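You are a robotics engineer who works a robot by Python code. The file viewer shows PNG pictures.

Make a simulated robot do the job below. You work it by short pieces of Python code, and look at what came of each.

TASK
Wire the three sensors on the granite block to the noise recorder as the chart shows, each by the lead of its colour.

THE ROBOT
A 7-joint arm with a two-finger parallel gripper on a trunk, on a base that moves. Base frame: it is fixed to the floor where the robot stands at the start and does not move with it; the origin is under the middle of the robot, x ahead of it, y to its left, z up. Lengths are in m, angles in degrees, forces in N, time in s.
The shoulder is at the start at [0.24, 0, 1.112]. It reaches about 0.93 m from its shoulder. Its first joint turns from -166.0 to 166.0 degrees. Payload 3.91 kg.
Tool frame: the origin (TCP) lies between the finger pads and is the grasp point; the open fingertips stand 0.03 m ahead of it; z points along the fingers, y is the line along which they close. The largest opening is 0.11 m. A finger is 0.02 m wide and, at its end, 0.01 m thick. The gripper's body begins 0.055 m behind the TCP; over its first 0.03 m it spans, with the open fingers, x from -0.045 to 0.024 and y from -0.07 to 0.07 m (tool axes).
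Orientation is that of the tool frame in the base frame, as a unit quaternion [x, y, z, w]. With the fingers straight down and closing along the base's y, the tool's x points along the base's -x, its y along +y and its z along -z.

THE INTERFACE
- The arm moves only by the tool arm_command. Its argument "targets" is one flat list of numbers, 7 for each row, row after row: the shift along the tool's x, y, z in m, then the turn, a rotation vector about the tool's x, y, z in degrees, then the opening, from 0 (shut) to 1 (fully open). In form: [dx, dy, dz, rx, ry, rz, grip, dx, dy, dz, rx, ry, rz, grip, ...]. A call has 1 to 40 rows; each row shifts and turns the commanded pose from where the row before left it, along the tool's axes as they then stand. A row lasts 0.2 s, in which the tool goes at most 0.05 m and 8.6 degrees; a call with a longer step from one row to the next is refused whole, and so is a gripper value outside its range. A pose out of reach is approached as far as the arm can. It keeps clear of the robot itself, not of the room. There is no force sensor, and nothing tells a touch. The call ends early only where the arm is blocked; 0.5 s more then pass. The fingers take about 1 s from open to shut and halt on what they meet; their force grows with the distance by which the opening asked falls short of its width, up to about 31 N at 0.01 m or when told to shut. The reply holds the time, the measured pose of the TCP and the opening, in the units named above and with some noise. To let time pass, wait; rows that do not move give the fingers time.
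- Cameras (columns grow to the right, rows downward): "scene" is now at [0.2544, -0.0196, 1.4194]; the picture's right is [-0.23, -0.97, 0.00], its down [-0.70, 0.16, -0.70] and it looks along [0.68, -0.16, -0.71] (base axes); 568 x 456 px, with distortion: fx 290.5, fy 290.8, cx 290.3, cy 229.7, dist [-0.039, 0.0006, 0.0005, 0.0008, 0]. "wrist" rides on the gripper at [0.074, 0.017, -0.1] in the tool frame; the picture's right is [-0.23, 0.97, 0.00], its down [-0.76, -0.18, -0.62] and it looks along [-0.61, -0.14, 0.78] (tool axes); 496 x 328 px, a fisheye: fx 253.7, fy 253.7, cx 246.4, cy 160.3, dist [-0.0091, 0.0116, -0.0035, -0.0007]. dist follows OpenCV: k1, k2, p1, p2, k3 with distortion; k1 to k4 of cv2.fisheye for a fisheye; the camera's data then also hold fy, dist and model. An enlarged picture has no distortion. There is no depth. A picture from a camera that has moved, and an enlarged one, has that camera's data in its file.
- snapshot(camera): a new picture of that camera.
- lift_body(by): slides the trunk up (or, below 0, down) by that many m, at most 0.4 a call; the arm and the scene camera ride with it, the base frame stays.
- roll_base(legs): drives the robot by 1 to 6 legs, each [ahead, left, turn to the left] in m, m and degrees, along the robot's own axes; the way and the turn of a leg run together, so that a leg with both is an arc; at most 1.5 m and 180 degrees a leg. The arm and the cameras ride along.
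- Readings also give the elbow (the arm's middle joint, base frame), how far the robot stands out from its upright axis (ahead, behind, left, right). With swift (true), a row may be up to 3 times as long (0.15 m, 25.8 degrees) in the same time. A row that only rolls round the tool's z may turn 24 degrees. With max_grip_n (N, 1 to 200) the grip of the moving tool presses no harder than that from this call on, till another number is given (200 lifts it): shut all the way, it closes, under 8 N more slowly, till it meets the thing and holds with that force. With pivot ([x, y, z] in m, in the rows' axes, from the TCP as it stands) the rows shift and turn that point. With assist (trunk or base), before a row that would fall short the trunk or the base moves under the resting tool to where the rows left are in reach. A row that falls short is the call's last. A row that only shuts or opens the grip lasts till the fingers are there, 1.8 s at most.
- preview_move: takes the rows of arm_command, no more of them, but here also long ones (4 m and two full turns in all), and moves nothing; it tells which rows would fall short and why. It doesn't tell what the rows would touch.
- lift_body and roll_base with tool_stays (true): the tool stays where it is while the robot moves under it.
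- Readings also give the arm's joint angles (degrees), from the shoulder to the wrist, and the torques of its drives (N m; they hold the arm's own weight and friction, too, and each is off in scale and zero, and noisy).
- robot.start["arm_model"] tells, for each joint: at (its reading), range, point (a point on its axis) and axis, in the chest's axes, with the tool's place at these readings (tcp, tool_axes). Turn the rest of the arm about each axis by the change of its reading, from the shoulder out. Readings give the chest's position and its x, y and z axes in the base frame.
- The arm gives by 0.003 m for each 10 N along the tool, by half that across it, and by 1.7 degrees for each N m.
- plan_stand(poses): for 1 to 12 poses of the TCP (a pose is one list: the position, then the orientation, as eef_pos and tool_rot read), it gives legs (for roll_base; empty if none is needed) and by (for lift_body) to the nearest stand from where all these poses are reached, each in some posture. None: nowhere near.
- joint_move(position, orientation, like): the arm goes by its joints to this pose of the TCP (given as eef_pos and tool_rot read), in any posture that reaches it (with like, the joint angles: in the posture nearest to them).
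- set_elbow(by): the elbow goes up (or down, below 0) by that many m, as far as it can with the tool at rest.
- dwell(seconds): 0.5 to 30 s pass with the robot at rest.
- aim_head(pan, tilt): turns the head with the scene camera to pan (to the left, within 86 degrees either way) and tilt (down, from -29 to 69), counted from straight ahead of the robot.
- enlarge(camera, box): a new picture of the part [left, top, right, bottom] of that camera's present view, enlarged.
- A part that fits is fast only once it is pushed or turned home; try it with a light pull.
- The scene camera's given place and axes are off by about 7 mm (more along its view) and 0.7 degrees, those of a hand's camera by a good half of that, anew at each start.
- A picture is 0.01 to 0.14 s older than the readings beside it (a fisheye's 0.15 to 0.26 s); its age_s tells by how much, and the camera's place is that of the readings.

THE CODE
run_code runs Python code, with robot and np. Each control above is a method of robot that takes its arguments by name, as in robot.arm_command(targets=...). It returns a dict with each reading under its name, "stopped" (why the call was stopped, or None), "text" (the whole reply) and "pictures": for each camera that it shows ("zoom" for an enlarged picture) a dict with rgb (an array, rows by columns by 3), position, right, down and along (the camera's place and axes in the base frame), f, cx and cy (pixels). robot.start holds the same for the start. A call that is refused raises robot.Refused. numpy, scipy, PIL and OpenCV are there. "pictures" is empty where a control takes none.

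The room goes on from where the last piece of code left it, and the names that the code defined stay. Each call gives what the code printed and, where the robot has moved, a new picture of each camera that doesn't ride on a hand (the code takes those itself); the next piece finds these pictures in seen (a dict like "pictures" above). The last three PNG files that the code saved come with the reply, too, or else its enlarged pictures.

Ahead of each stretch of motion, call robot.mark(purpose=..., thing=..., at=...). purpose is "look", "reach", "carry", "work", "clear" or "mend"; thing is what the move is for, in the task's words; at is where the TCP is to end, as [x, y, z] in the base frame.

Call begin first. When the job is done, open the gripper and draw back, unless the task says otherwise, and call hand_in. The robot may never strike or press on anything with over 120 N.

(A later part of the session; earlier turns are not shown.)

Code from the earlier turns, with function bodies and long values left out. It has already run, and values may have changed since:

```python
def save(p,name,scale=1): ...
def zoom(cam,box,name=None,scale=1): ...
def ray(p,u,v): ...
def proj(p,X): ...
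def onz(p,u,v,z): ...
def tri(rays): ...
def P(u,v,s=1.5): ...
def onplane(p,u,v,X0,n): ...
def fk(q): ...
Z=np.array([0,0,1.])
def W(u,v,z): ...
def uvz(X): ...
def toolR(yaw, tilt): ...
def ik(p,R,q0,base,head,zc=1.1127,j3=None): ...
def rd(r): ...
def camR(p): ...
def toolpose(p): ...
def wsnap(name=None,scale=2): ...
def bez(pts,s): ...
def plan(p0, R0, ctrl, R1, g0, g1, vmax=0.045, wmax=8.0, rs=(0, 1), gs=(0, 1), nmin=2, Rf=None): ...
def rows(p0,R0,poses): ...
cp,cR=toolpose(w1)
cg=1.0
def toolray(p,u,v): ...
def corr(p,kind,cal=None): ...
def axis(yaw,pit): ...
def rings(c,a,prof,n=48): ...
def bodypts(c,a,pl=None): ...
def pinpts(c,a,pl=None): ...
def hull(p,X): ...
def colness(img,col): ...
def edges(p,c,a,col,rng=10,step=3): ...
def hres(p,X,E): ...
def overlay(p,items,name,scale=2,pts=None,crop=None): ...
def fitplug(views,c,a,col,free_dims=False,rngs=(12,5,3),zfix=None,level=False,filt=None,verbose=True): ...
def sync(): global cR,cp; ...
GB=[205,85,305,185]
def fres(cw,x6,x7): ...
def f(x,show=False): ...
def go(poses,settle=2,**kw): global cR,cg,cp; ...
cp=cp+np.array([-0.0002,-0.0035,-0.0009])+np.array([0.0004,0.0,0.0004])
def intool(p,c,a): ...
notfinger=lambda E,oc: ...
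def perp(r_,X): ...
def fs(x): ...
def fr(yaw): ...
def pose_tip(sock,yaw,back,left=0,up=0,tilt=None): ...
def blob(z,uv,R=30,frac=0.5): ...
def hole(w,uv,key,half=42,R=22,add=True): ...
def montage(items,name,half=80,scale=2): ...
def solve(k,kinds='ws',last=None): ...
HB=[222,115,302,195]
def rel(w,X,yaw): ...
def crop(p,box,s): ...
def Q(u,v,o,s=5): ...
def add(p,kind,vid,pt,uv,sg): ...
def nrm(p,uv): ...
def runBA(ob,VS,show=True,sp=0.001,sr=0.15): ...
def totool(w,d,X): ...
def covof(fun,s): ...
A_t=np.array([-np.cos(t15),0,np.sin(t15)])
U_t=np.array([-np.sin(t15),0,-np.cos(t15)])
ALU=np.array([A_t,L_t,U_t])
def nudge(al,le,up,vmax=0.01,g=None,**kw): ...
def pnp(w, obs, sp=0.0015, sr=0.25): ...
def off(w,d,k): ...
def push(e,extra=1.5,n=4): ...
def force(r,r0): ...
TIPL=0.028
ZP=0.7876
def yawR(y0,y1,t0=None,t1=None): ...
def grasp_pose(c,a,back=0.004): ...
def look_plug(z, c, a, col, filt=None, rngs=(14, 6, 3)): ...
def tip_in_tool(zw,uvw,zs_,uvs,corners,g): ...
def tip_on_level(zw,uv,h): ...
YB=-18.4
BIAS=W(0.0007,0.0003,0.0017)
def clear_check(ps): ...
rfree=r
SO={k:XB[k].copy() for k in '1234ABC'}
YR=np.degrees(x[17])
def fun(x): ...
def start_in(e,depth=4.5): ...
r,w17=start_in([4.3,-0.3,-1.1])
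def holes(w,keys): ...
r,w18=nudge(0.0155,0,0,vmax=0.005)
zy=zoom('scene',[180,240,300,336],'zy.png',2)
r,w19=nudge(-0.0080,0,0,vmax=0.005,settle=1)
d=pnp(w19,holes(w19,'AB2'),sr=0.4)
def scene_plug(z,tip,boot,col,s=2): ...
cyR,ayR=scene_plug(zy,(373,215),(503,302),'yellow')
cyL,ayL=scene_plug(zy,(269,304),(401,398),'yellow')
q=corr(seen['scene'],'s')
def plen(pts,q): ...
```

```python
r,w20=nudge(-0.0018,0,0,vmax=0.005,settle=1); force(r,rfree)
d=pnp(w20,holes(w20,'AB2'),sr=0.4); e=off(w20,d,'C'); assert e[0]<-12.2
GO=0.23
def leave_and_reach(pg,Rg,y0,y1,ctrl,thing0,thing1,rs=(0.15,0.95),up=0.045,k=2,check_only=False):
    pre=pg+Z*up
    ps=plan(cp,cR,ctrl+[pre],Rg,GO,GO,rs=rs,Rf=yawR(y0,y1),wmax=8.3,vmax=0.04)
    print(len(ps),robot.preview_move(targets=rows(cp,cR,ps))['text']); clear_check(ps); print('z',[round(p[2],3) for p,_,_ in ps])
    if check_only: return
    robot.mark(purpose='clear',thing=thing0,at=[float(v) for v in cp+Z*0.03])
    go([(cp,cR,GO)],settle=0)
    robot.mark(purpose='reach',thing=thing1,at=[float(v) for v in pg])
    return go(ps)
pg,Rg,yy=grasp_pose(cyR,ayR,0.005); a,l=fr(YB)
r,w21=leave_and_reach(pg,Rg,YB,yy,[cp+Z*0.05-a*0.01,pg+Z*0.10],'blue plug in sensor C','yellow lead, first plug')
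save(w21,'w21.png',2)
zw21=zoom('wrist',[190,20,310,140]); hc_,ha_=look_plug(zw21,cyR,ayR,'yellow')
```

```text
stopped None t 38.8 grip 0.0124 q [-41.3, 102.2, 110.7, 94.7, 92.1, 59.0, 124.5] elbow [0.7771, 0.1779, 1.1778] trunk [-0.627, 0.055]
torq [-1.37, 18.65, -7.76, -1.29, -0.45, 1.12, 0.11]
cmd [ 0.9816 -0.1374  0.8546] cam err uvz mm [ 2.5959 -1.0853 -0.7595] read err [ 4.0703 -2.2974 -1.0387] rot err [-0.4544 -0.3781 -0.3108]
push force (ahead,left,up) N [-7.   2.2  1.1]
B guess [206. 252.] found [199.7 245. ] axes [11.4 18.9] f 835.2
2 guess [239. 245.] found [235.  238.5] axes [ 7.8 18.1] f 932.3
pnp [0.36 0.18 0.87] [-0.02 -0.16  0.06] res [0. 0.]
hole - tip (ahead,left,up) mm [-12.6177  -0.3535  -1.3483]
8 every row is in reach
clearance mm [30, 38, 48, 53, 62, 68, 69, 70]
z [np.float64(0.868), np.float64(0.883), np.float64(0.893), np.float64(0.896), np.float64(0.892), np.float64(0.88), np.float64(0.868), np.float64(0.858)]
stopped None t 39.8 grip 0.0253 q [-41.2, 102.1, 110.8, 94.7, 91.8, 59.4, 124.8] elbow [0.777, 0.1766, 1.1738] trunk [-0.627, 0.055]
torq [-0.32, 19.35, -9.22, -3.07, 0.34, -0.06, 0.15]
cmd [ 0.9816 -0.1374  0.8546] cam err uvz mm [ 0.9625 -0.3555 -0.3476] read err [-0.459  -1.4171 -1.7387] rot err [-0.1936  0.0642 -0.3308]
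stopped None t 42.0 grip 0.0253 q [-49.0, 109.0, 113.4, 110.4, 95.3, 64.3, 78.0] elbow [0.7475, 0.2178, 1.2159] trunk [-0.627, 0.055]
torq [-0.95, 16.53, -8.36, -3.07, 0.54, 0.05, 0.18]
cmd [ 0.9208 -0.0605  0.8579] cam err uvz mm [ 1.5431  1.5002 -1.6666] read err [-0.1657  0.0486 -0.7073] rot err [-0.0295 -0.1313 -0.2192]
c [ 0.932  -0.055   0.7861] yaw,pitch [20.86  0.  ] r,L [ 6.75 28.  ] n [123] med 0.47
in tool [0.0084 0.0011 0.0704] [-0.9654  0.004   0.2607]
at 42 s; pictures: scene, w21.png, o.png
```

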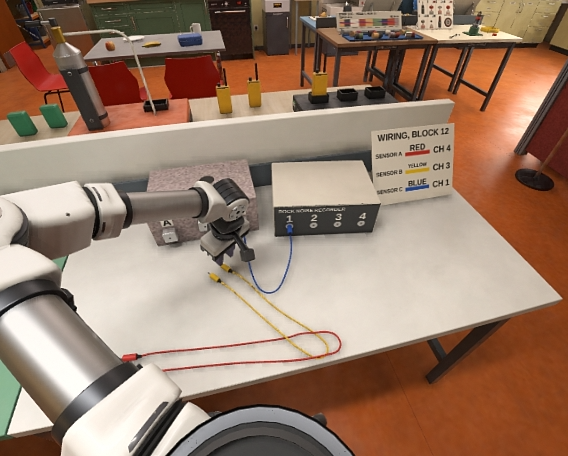

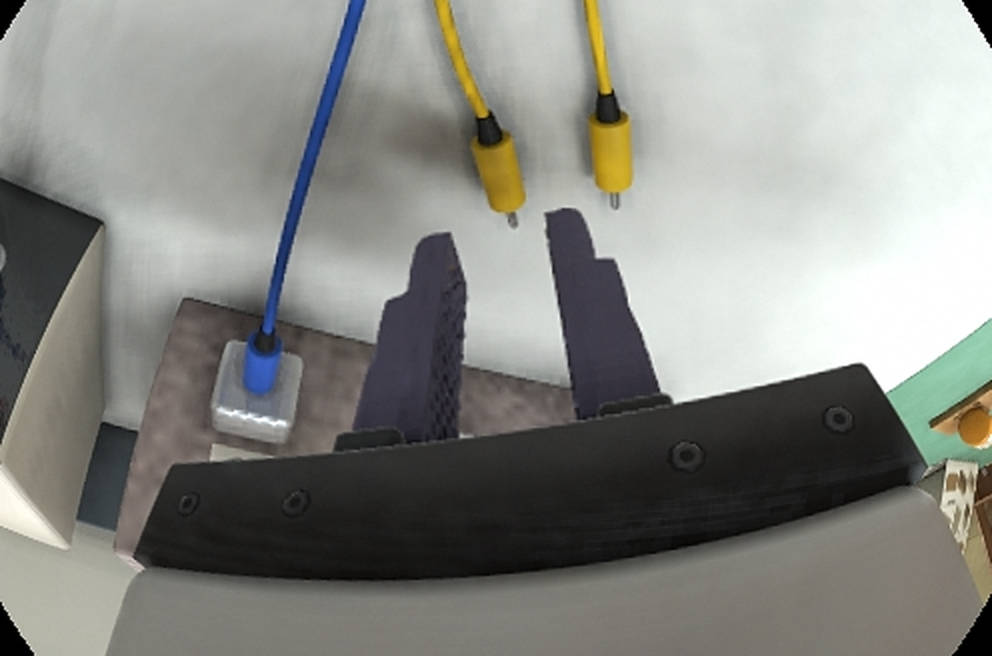

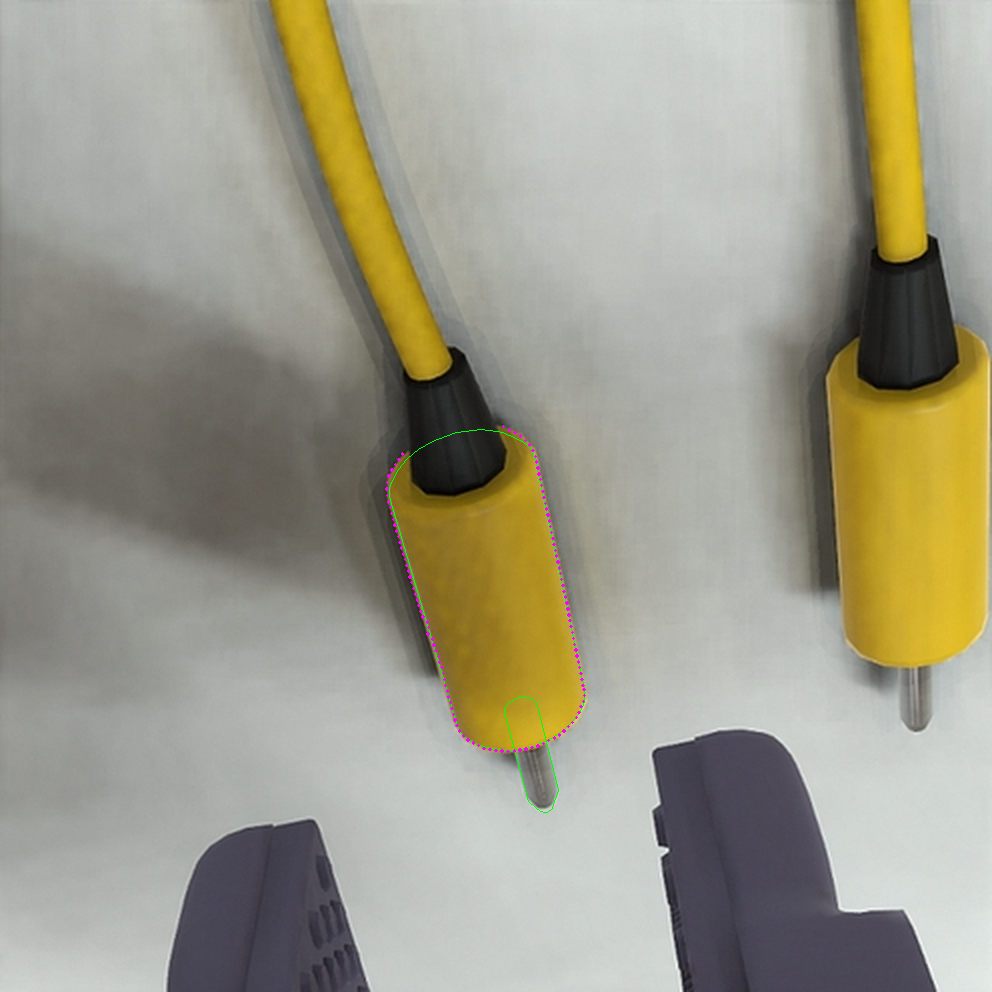

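```python
cw=cp+cR@hc_; aw=cR@ha_; pg,Rg,yy=grasp_pose(cw,aw,0.005); print(cw,yy,pg)
r,w22=go(plan(cp,cR,[pg+Z*0.025,pg],Rg,cg,cg,vmax=0.022))
zw22=zoom('wrist',GB,'zw22.png',2)
zsc22=zoom('scene',[180,228,275,304]); crop(zsc22,(160,130,380,350),4).save('c.png')
hc_,ha_=look_plug(zw22,cw,aw,'yellow')
```

```text
[ 0.9299 -0.0559  0.7878] 21.07716670602707 [ 0.9189 -0.0601  0.8129]
stopped None t 43.1 grip 0.0253 q [-47.1, 104.9, 117.7, 109.3, 100.6, 62.1, 75.1] elbow [0.7589, 0.2126, 1.1888] trunk [-0.627, 0.055]
torq [-0.42, 16.68, -7.72, -1.35, 0.12, 0.08, 0.13]
cmd [ 0.9189 -0.0601  0.8129] cam err uvz mm [ 0.8822  0.0239 -0.1214] read err [ 0.3593 -1.4378 -1.3073] rot err [ 0.0285 -0.1471 -0.3238]
c [ 0.932  -0.0559  0.7877] yaw,pitch [21.24  0.  ] r,L [ 6.75 28.  ] n [160] med 0.7
in tool [-0.006  -0.0001  0.0277] [-0.9652  0.0084  0.2613]
at 43 s; pictures: scene, zw22.png, c.png, o.png
```

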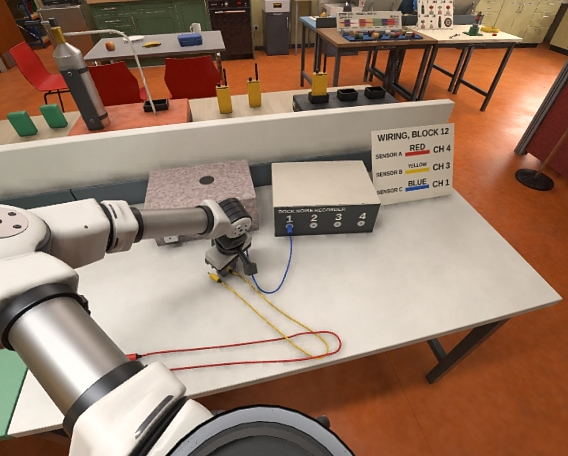

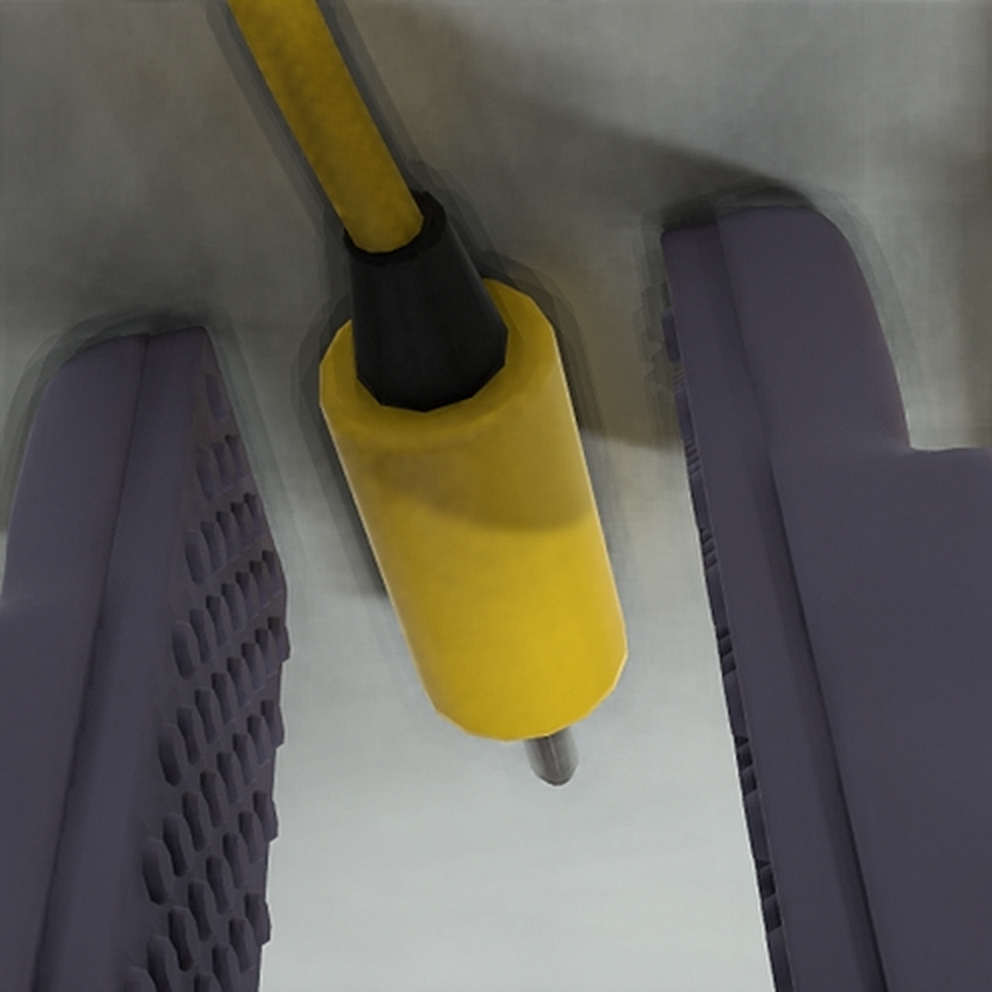

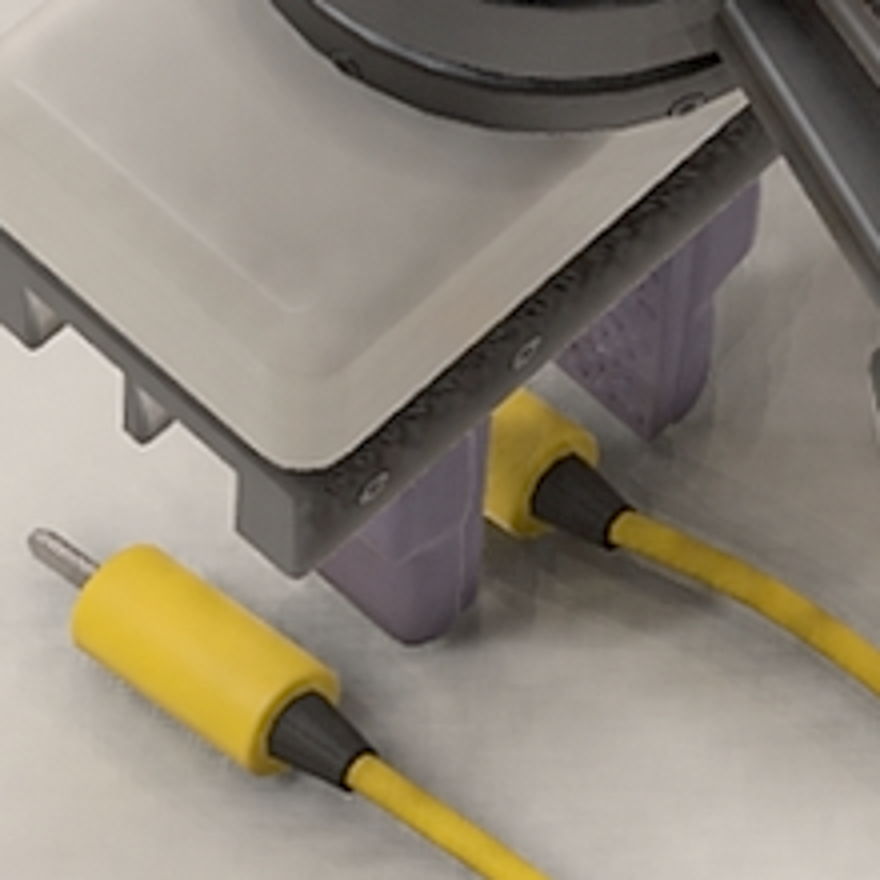

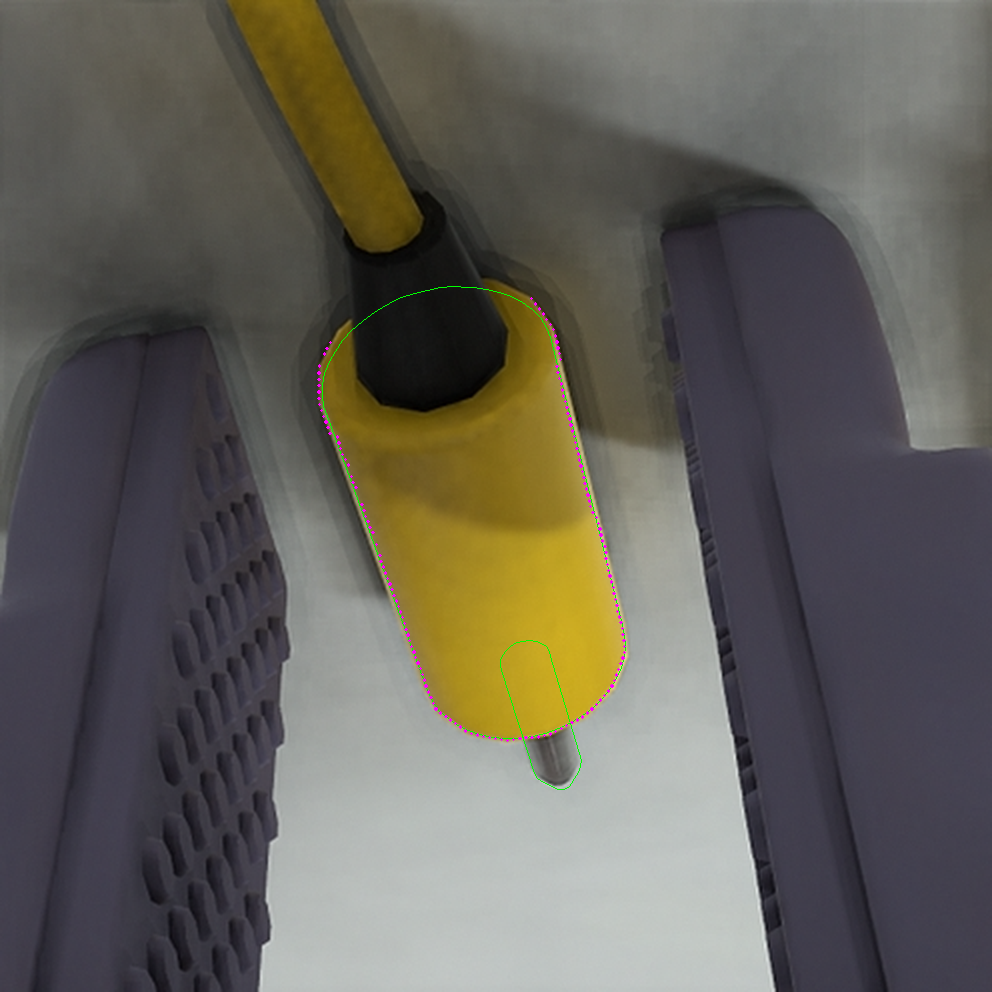

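```python
hlev=U_t@hc_; print(hlev)
r,w23=go([(cp,cR,0.0)],settle=1)
zw23=zoom('wrist',GB,'zw23.png',2)
htip=tip_on_level(zw23,P(554,766,2),hlev-0.0005)+A_t*0.0015
p1,R1=pose_tip(SO['3'],YR,0.006,0.001,0.0); p1=p1+BIAS
a,l=fr(YR)
ps=plan(cp,cR,[cp+Z*0.11,W(0.86,0.12,0.96),W(0.85,-0.07,0.91),p1-a*0.05,p1],R1,0,0,vmax=0.04,wmax=8.3,rs=(0.1,0.8),Rf=yawR(yy,YR))
print(len(ps),robot.preview_move(targets=rows(cp,cR,ps))['text']); clear_check(ps)
print([uvz(p+R@(htip-A_t*0.053)).round(3).tolist() for p,R,g in ps])
```

```text
-0.025162850267354615
stopped None t 44.1 grip 0.0125 q [-47.1, 105.0, 117.7, 109.4, 100.6, 62.2, 75.1] elbow [0.7589, 0.2126, 1.1888] trunk [-0.627, 0.055]
torq [0.05, 15.94, -7.81, -1.9, 0.44, -0.37, 0.13]
cmd [ 0.9189 -0.0601  0.8129] cam err uvz mm [ 0.4554  0.1754 -0.1473] read err [-0.1163 -1.2835 -1.3073] rot err [ 0.1329 -0.1119 -0.2997]
13 every row is in reach
clearance mm [72, 74, 61, 69, 80, 83, 82, 76, 65, 57, 50, 29, 17]
[[0.88, 0.232, 0.802], [0.878, 0.224, 0.831], [0.873, 0.202, 0.86], [0.867, 0.171, 0.879], [0.862, 0.137, 0.889], [0.857, 0.101, 0.892], [0.854, 0.065, 0.891], [0.851, 0.029, 0.885], [0.851, -0.006, 0.874], [0.855, -0.038, 0.858], [0.866, -0.061, 0.84], [0.885, -0.07, 0.828], [0.897, -0.072, 0.826]]
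at 44 s; pictures: scene, zw23.png
```

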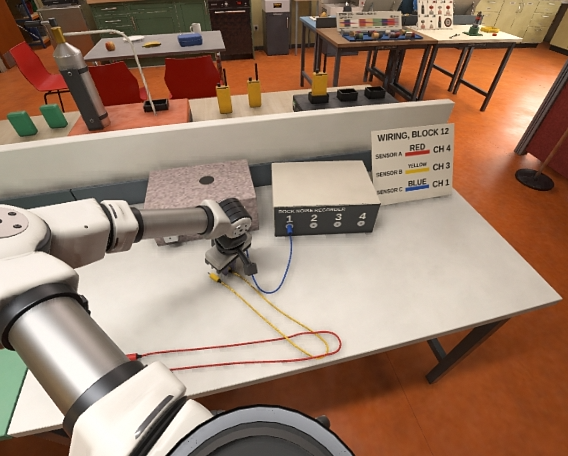

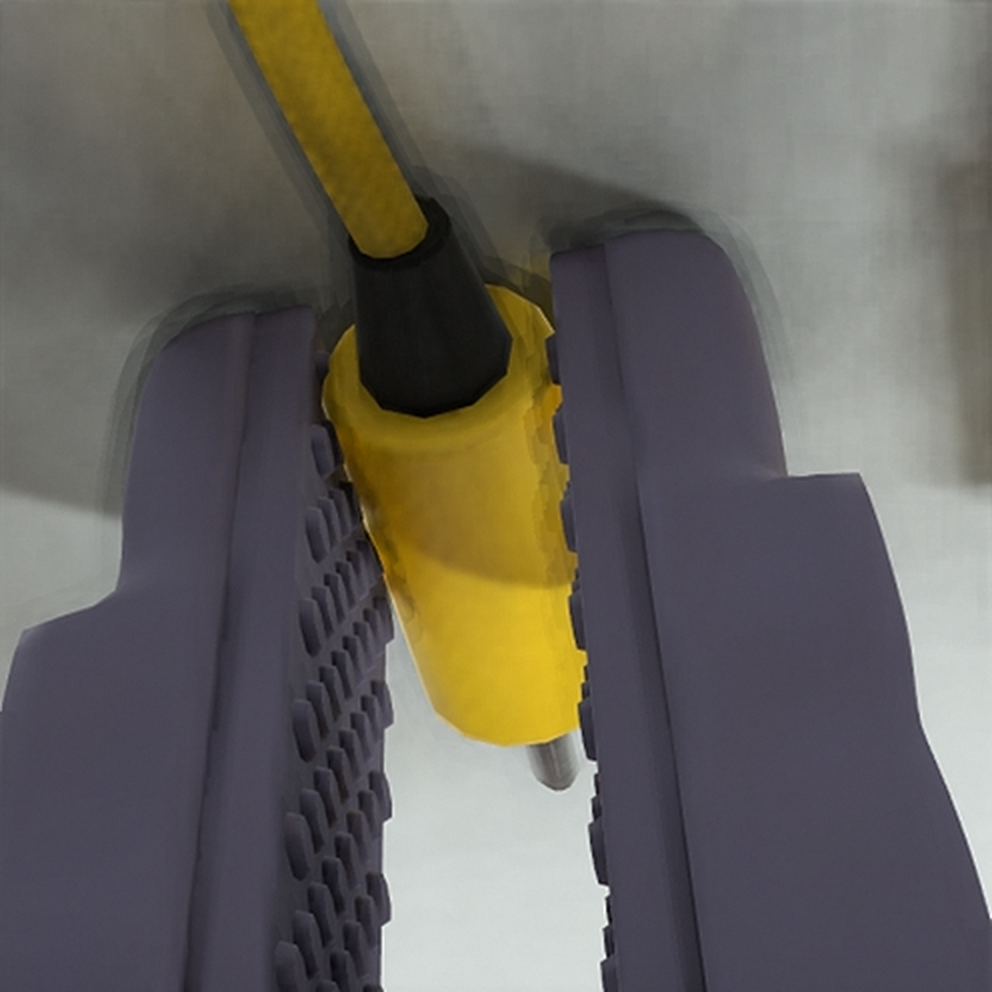

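```python
ps=plan(cp,cR,[cp+Z*0.12,W(0.90,0.12,0.97),W(0.87,-0.07,0.92),p1-a*0.045,p1],R1,0,0,vmax=0.04,wmax=8.3,rs=(0.1,0.8),Rf=yawR(yy,YR))
clear_check(ps)
robot.mark(purpose='carry',thing='yellow lead, first plug to CH 3',at=[float(x) for x in pose_tip(SO['3'],YR,-0.014)[0]])
r,w24=go(ps); save(w24,'w24.png',2); rfree=r
zw24=zoom('wrist',HB,'zw24.png',2)
o24=holes(w24,'24'); montage([(z,c) for z,c,_,_ in o24],'m.png')
```

```text
clearance mm [72, 71, 67, 75, 78, 74, 71, 68, 65, 56, 45, 29, 17]
stopped None t 47.2 grip 0.0125 q [-12.9, 98.6, 108.1, 91.9, 96.9, 66.2, 108.0] elbow [0.7832, 0.0053, 1.1534] trunk [-0.627, 0.055]
torq [-1.22, 20.03, -9.34, -2.15, 0.66, -0.11, 0.09]
cmd [ 0.8361 -0.3647  0.8519] cam err uvz mm [ 1.1878 -1.8791 -2.4152] read err [ 0.3309 -1.5557 -2.5516] rot err [-0.2432 -0.3309 -0.2422]
2 guess [220. 254.] found [208.5 256.6] axes [12.6 18.2] f 1146.8
4 guess [268. 238.] found [262.6 239.3] axes [12.2 17.4] f 1305.5
at 47 s; pictures: scene, w24.png, zw24.png, m.png
```

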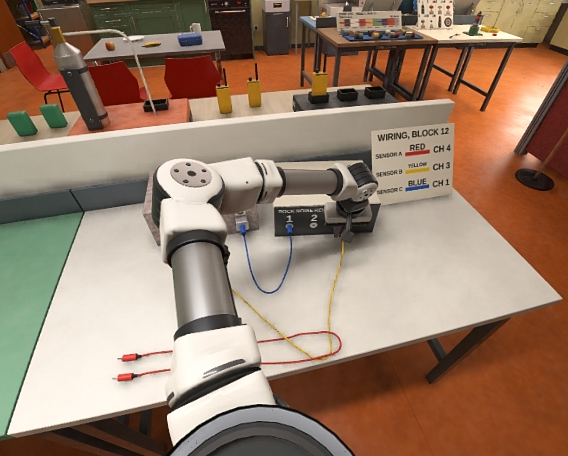

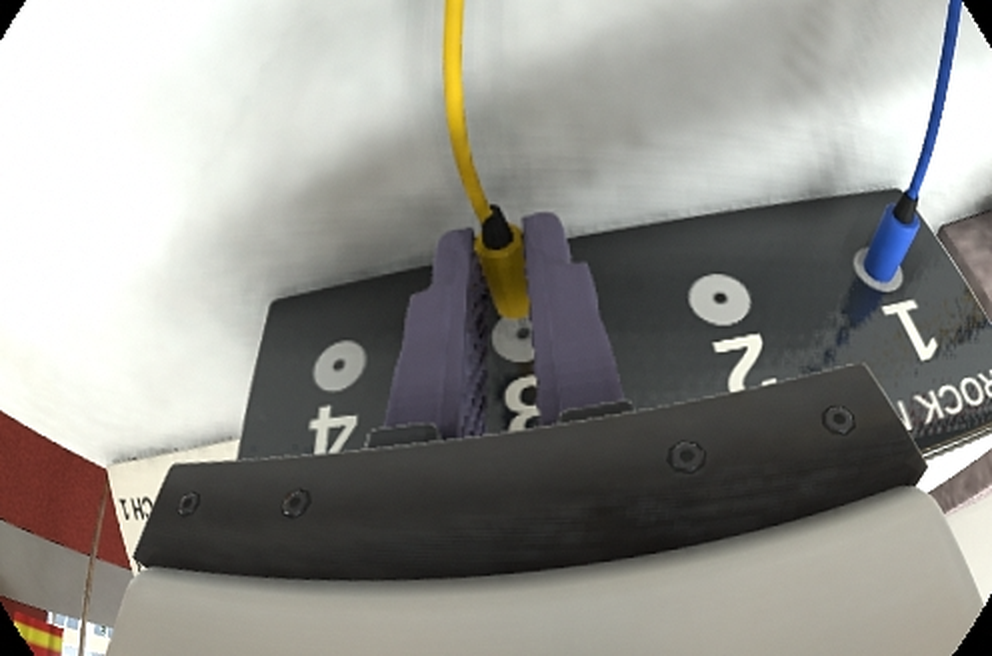

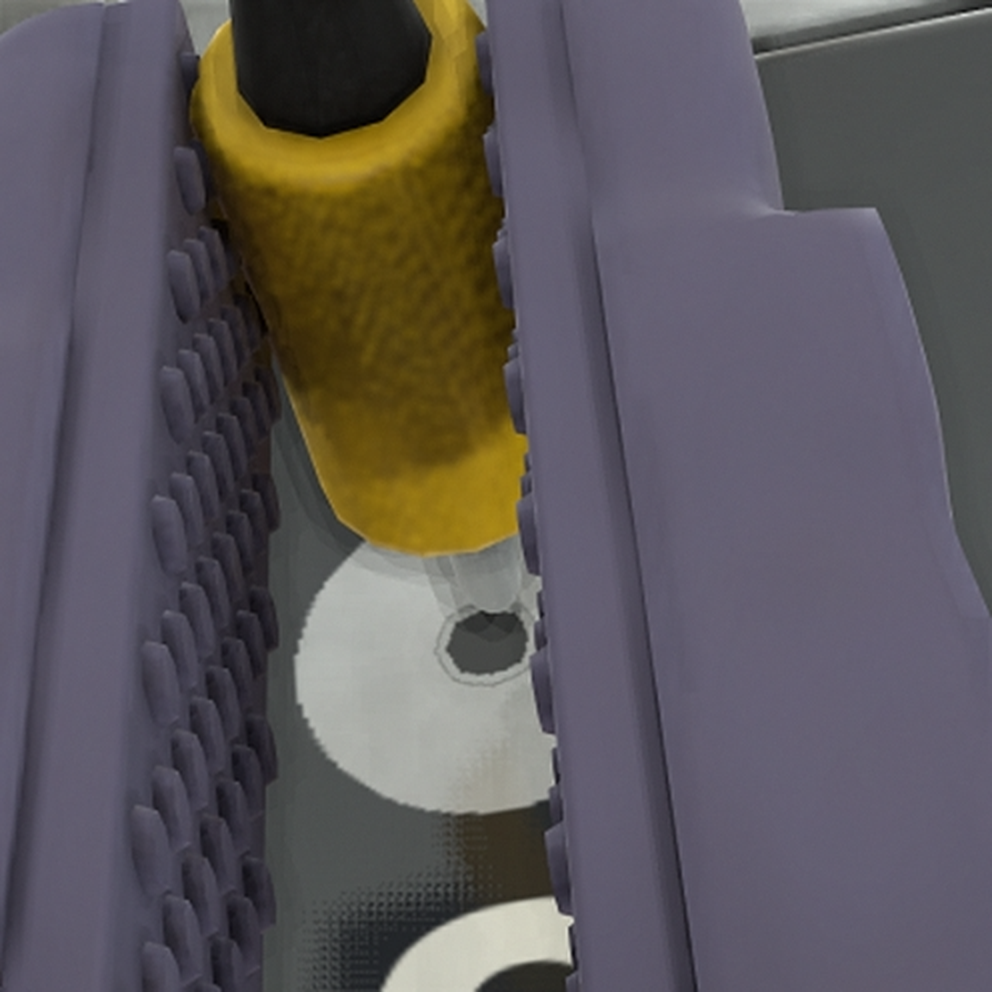

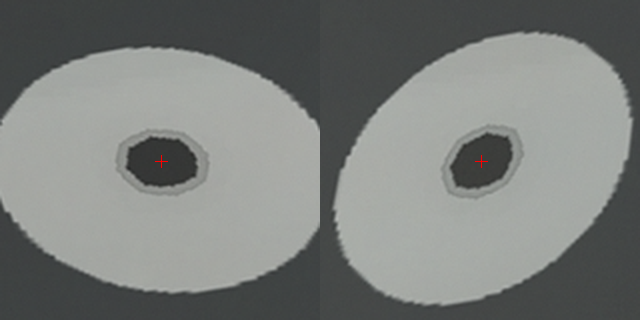

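```python
htip=tip_on_level(zw24,P(492,589,2),hlev-0.0005)+A_t*0.0015; print(htip,tip_on_level(zw23,P(555,770,2),hlev-0.0005)+A_t*0.0015)
d=pnp(w24,o24+[(zw24,P(487,644,2),SO['3'],0.7)]); e=off(w24,d,'3')
assert abs(e[1])<2 and abs(e[2])<2 and 2<e[0]<9
robot.mark(purpose='work',thing='yellow plug into CH 3',at=[float(v) for v in cp+cR@A_t*0.019])
r,w25=start_in(e); force(r,rfree)
zw25=zoom('wrist',HB,'zw25.png',2)
d=pnp(w25,holes(w25,'24'),sr=0.4); e=off(w25,d,'3')
```

```text
[-0.0339  0.      0.0356] [-0.0336 -0.0002  0.0356]
pnp [-0.02  1.73  0.53] [-0.04  0.03 -0.03] res [0.4 0.5 0.8]
hole - tip (ahead,left,up) mm [ 3.7227 -1.1205 -0.1429]
stopped None t 48.3 grip 0.0125 q [-12.4, 98.3, 108.1, 90.2, 96.5, 66.3, 109.2] elbow [0.7848, 0.0033, 1.1514] trunk [-0.627, 0.055]
torq [-0.52, 20.77, -10.15, -2.55, 0.75, -0.25, 0.17]
cmd [ 0.8428 -0.3697  0.8517] cam err uvz mm [ 0.4771 -0.8675 -2.0885] read err [-1.1447 -1.1832 -2.0087] rot err [-0.2172 -0.2657 -0.2257]
push force (ahead,left,up) N [ 0.4 -0.5  1.3]
2 guess [218. 258.] found [214.3 264.5] axes [12.6 18.6] f 1128.0
4 guess [268. 240.] found [269.2 246. ] axes [12.3 17.8] f 1296.7
pnp [-0.81  0.74  0.13] [0.06 0.09 0.03] res [0.1 0. ]
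hole - tip (ahead,left,up) mm [-3.218   0.0596  0.4356]
at 48 s; pictures: scene, zw25.png
```

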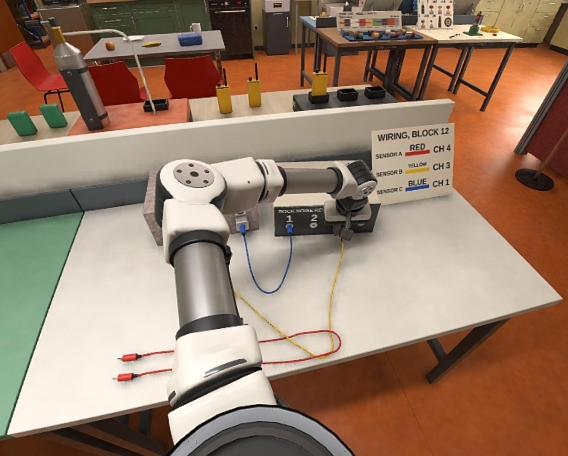

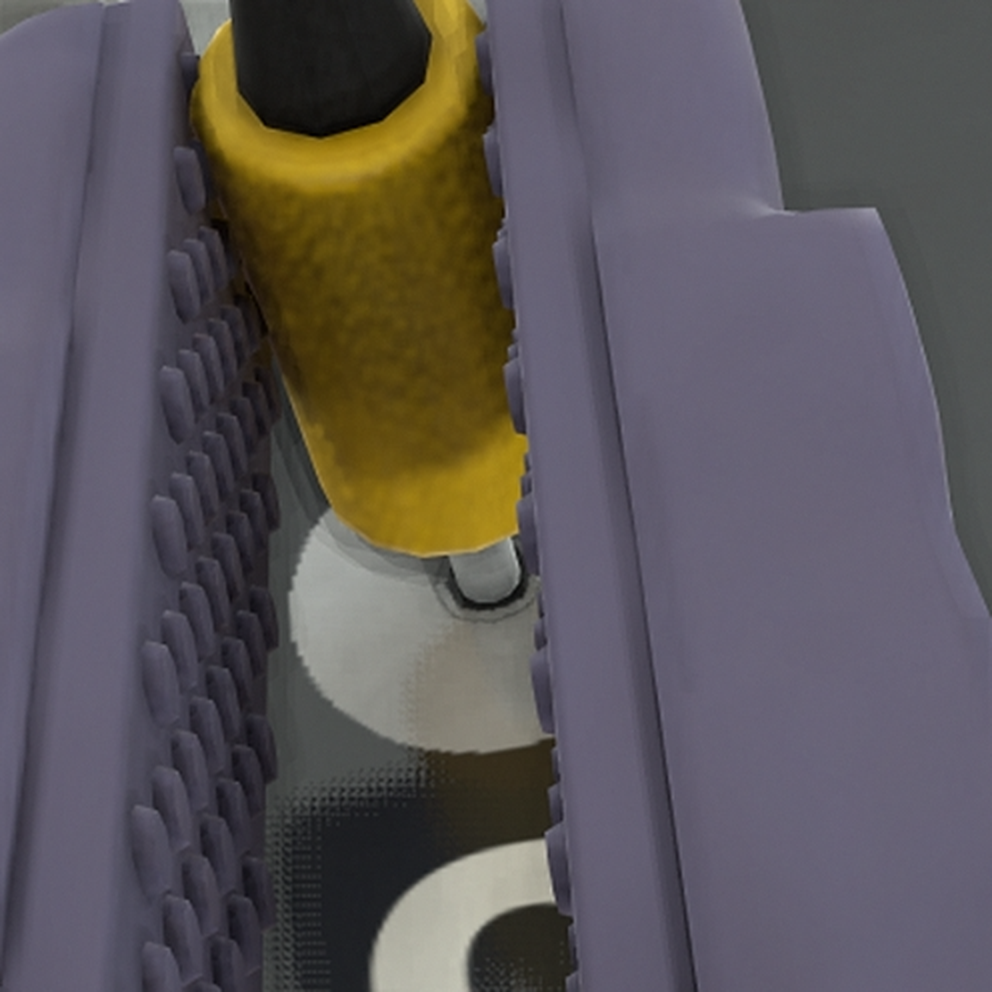

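```python
r,w26=nudge(0.0178,0,0,vmax=0.0055); force(r,rfree)
zw26=zoom('wrist',HB,'zw26.png',2)
d=pnp(w26,holes(w26,'24'),sr=0.4); e=off(w26,d,'3')
```

```text
stopped None t 50.0 grip 0.0125 q [-11.2, 97.6, 107.8, 86.4, 94.7, 67.0, 112.4] elbow [0.7864, -0.007, 1.1485] trunk [-0.627, 0.055]
torq [-2.41, 25.96, -12.76, -9.02, 4.59, -2.57, 0.17]
cmd [ 0.8584 -0.3782  0.8517] cam err uvz mm [-6.0131 -0.374  -1.0385] read err [-5.7947 -0.6136 -2.2087] rot err [ 0.5187  0.5235 -0.1319]
push force (ahead,left,up) N [20.1 -3.4  2.4]
2 guess [216. 264.] found [211.  268.4] axes [12.4 19.3] f 1095.8
4 guess [268. 244.] found [262.5 247.9] axes [12.1 18.7] f 1281.2
pnp [ 0.13  0.42 -0.26] [0.07 0.02 0.09] res [0. 0.]
hole - tip (ahead,left,up) mm [-15.1759   0.0982   0.1912]
at 50 s; pictures: scene, zw26.png
```

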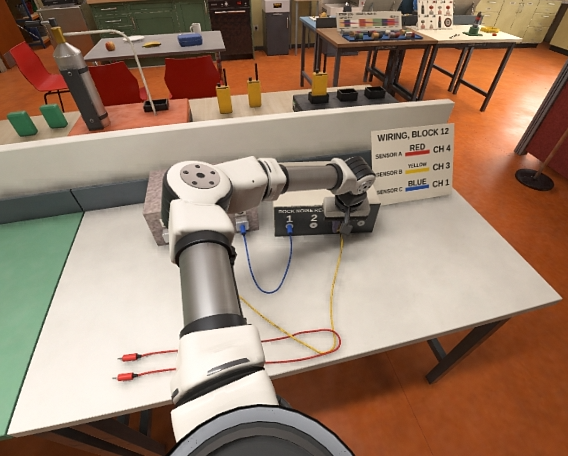

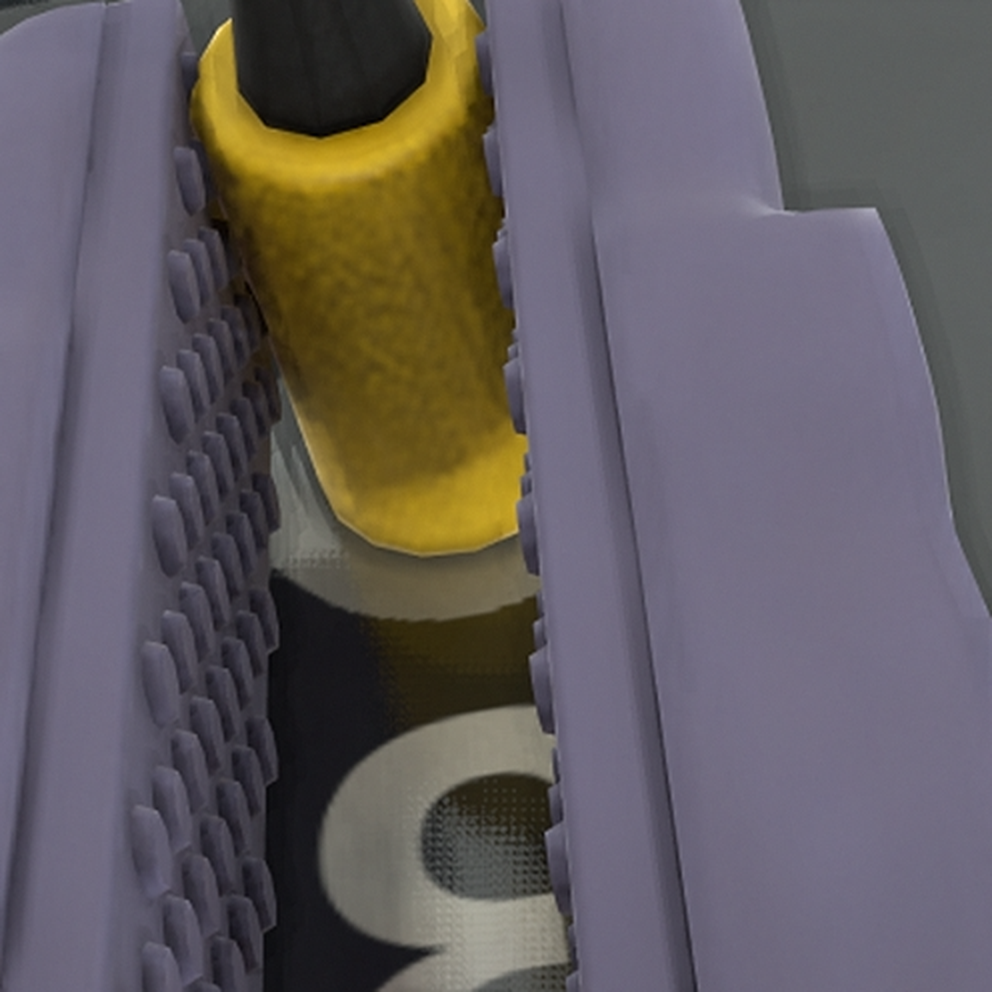

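```python
r,w27=nudge(-0.0085,0,0,vmax=0.005,settle=1); force(r,rfree)
d=pnp(w27,holes(w27,'24'),sr=0.4); e=off(w27,d,'3'); assert e[0]<-14.3
pg,Rg,yy=grasp_pose(cyL,ayL,0.005); a,l=fr(YR)
r,w28=leave_and_reach(pg,Rg,YR,yy,[cp+Z*0.07-a*0.02,W(0.87,0.0,0.92),pg+Z*0.11],'yellow plug in CH 3','yellow lead, second plug',up=0.055)
save(w28,'w28.png',2)
zw28=zoom('wrist',[190,10,310,130],'zw28.png',2)
```

```text
stopped None t 50.7 grip 0.0125 q [-11.7, 97.9, 107.9, 87.8, 95.9, 66.2, 111.1] elbow [0.7854, -0.0041, 1.1503] trunk [-0.627, 0.055]
torq [-0.53, 21.67, -10.41, -1.23, -0.09, 0.55, 0.14]
cmd [ 0.8509 -0.3741  0.8517] cam err uvz mm [ 1.6318 -0.69   -1.6225] read err [ 0.9655 -1.6609 -2.0087] rot err [-0.3442 -0.212  -0.1515]
push force (ahead,left,up) N [-5.7  1.5  5. ]
2 guess [217. 263.] found [217.8 262.6] axes [12.6 19.4] f 1103.4
4 guess [268. 244.] found [266.1 246.6] axes [12.2 18.5] f 1277.8
pnp [ 0.31 -0.17 -0.35] [ 0.13 -0.06 -0.09] res [0. 0.]
hole - tip (ahead,left,up) mm [-15.1836  -0.0237   0.3188]
12 every row is in reach
clearance mm [16, 30, 45, 58, 70, 79, 77, 74, 68, 88, 95, 95]
z [np.float64(0.867), np.float64(0.889), np.float64(0.904), np.float64(0.911), np.float64(0.913), np.float64(0.914), np.float64(0.912), np.float64(0.909), np.float64(0.903), np.float64(0.892), np.float64(0.879), np.float64(0.868)]
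stopped None t 51.5 grip 0.0258 q [-11.9, 98.0, 107.9, 88.1, 95.9, 66.3, 110.9] elbow [0.7827, -0.0021, 1.1511] trunk [-0.627, 0.055]
torq [-0.45, 20.04, -9.1, -2.32, 0.49, 0.0, 0.1]
cmd [ 0.8509 -0.3741  0.8517] cam err uvz mm [-1.2562 -0.3619  0.4972] read err [-0.5508 -1.8629  0.0913] rot err [-0.3564 -0.3651 -0.1799]
stopped None t 54.4 grip 0.0258 q [-56.7, 108.2, 109.8, 115.6, 97.1, 66.3, 79.8] elbow [0.7282, 0.2613, 1.2132] trunk [-0.627, 0.055]
torq [-0.43, 16.67, -8.68, -2.08, 0.54, 0.3, 0.1]
cmd [ 0.9064 -0.0232  0.8679] cam err uvz mm [ 1.9232 -0.0056  0.1932] read err [ 1.5394 -0.2031 -1.0073] rot err [-0.1913  0.0391 -0.2138]
at 54 s; pictures: scene, w28.png, zw28.png
```

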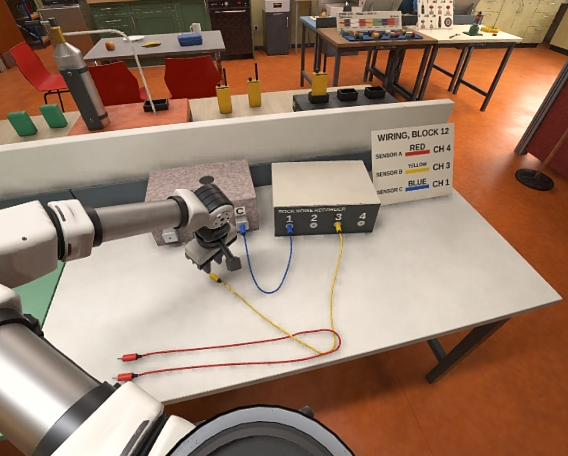

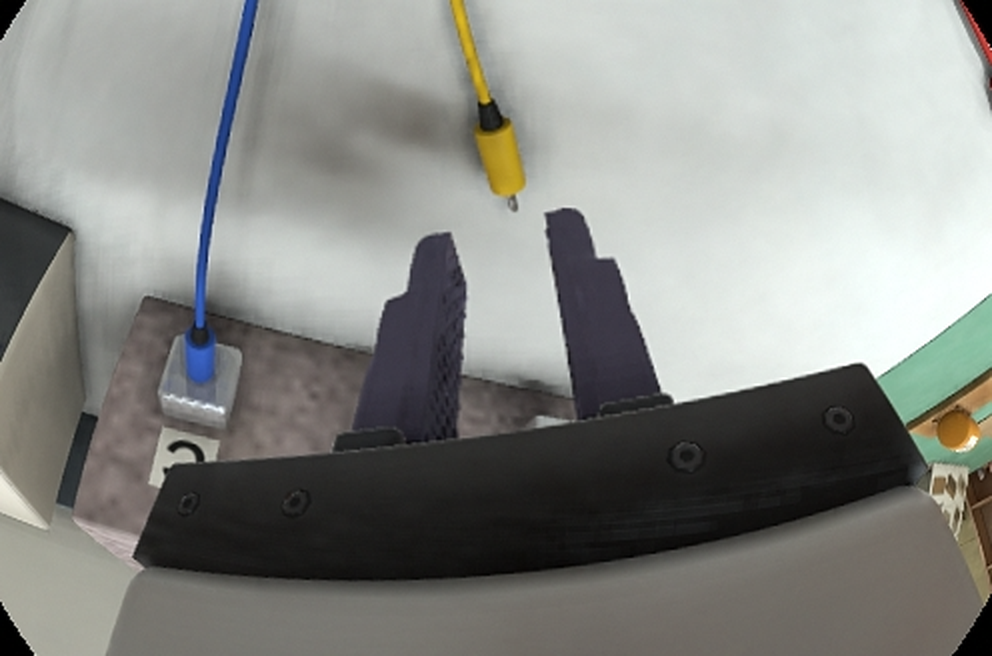

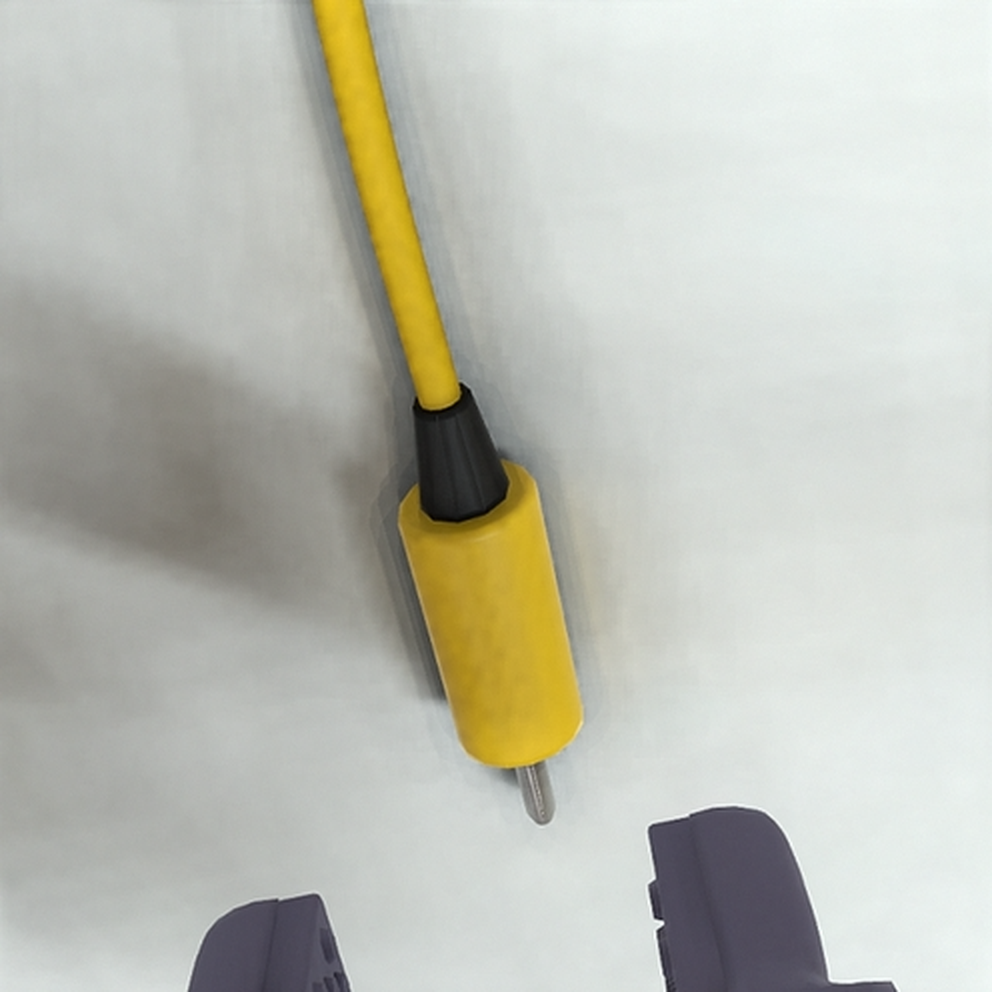

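```python
zr=zoom('scene',[90,325,185,401],'zr.png',2)
zx=zoom('scene',[265,295,360,371],'zx.png',2)
hc_,ha_=look_plug(zw28,cyL,ayL,'yellow')
cw=cp+cR@hc_; aw=cR@ha_; pg,Rg,yy=grasp_pose(cw,aw,0.0045); print(cw,yy,pg)
r,w29=go(plan(cp,cR,[pg+Z*0.025,pg],Rg,cg,cg,vmax=0.025))
zw29=zoom('wrist',GB)
hc_,ha_=look_plug(zw29,cw,aw,'yellow')
```

```text
c [ 0.9176 -0.0185  0.7878] yaw,pitch [20.98  0.  ] r,L [ 6.75 28.  ] n [117] med 0.48
in tool [0.0104 0.0019 0.0804] [-0.9664  0.0046  0.257 ]
[ 0.9158 -0.0176  0.7876] 21.196836232944886 [ 0.9053 -0.0216  0.8129]
stopped None t 55.7 grip 0.0258 q [-54.3, 103.4, 115.5, 114.2, 103.9, 63.9, 76.0] elbow [0.7404, 0.2534, 1.1804] trunk [-0.627, 0.055]
torq [-0.2, 15.94, -7.9, -1.9, 0.56, 0.07, 0.11]
cmd [ 0.9053 -0.0216  0.8129] cam err uvz mm [ 0.999  -1.4575 -1.461 ] read err [ 0.7202 -2.3519 -0.4073] rot err [-0.211   0.0662 -0.0506]
c [ 0.918  -0.0183  0.7861] yaw,pitch [20.78  0.  ] r,L [ 6.75 28.  ] n [165] med 0.4
in tool [-0.0063  0.0004  0.0279] [-0.9665 -0.0063  0.2565]
at 56 s; pictures: scene, zr.png, zx.png, o.png
```

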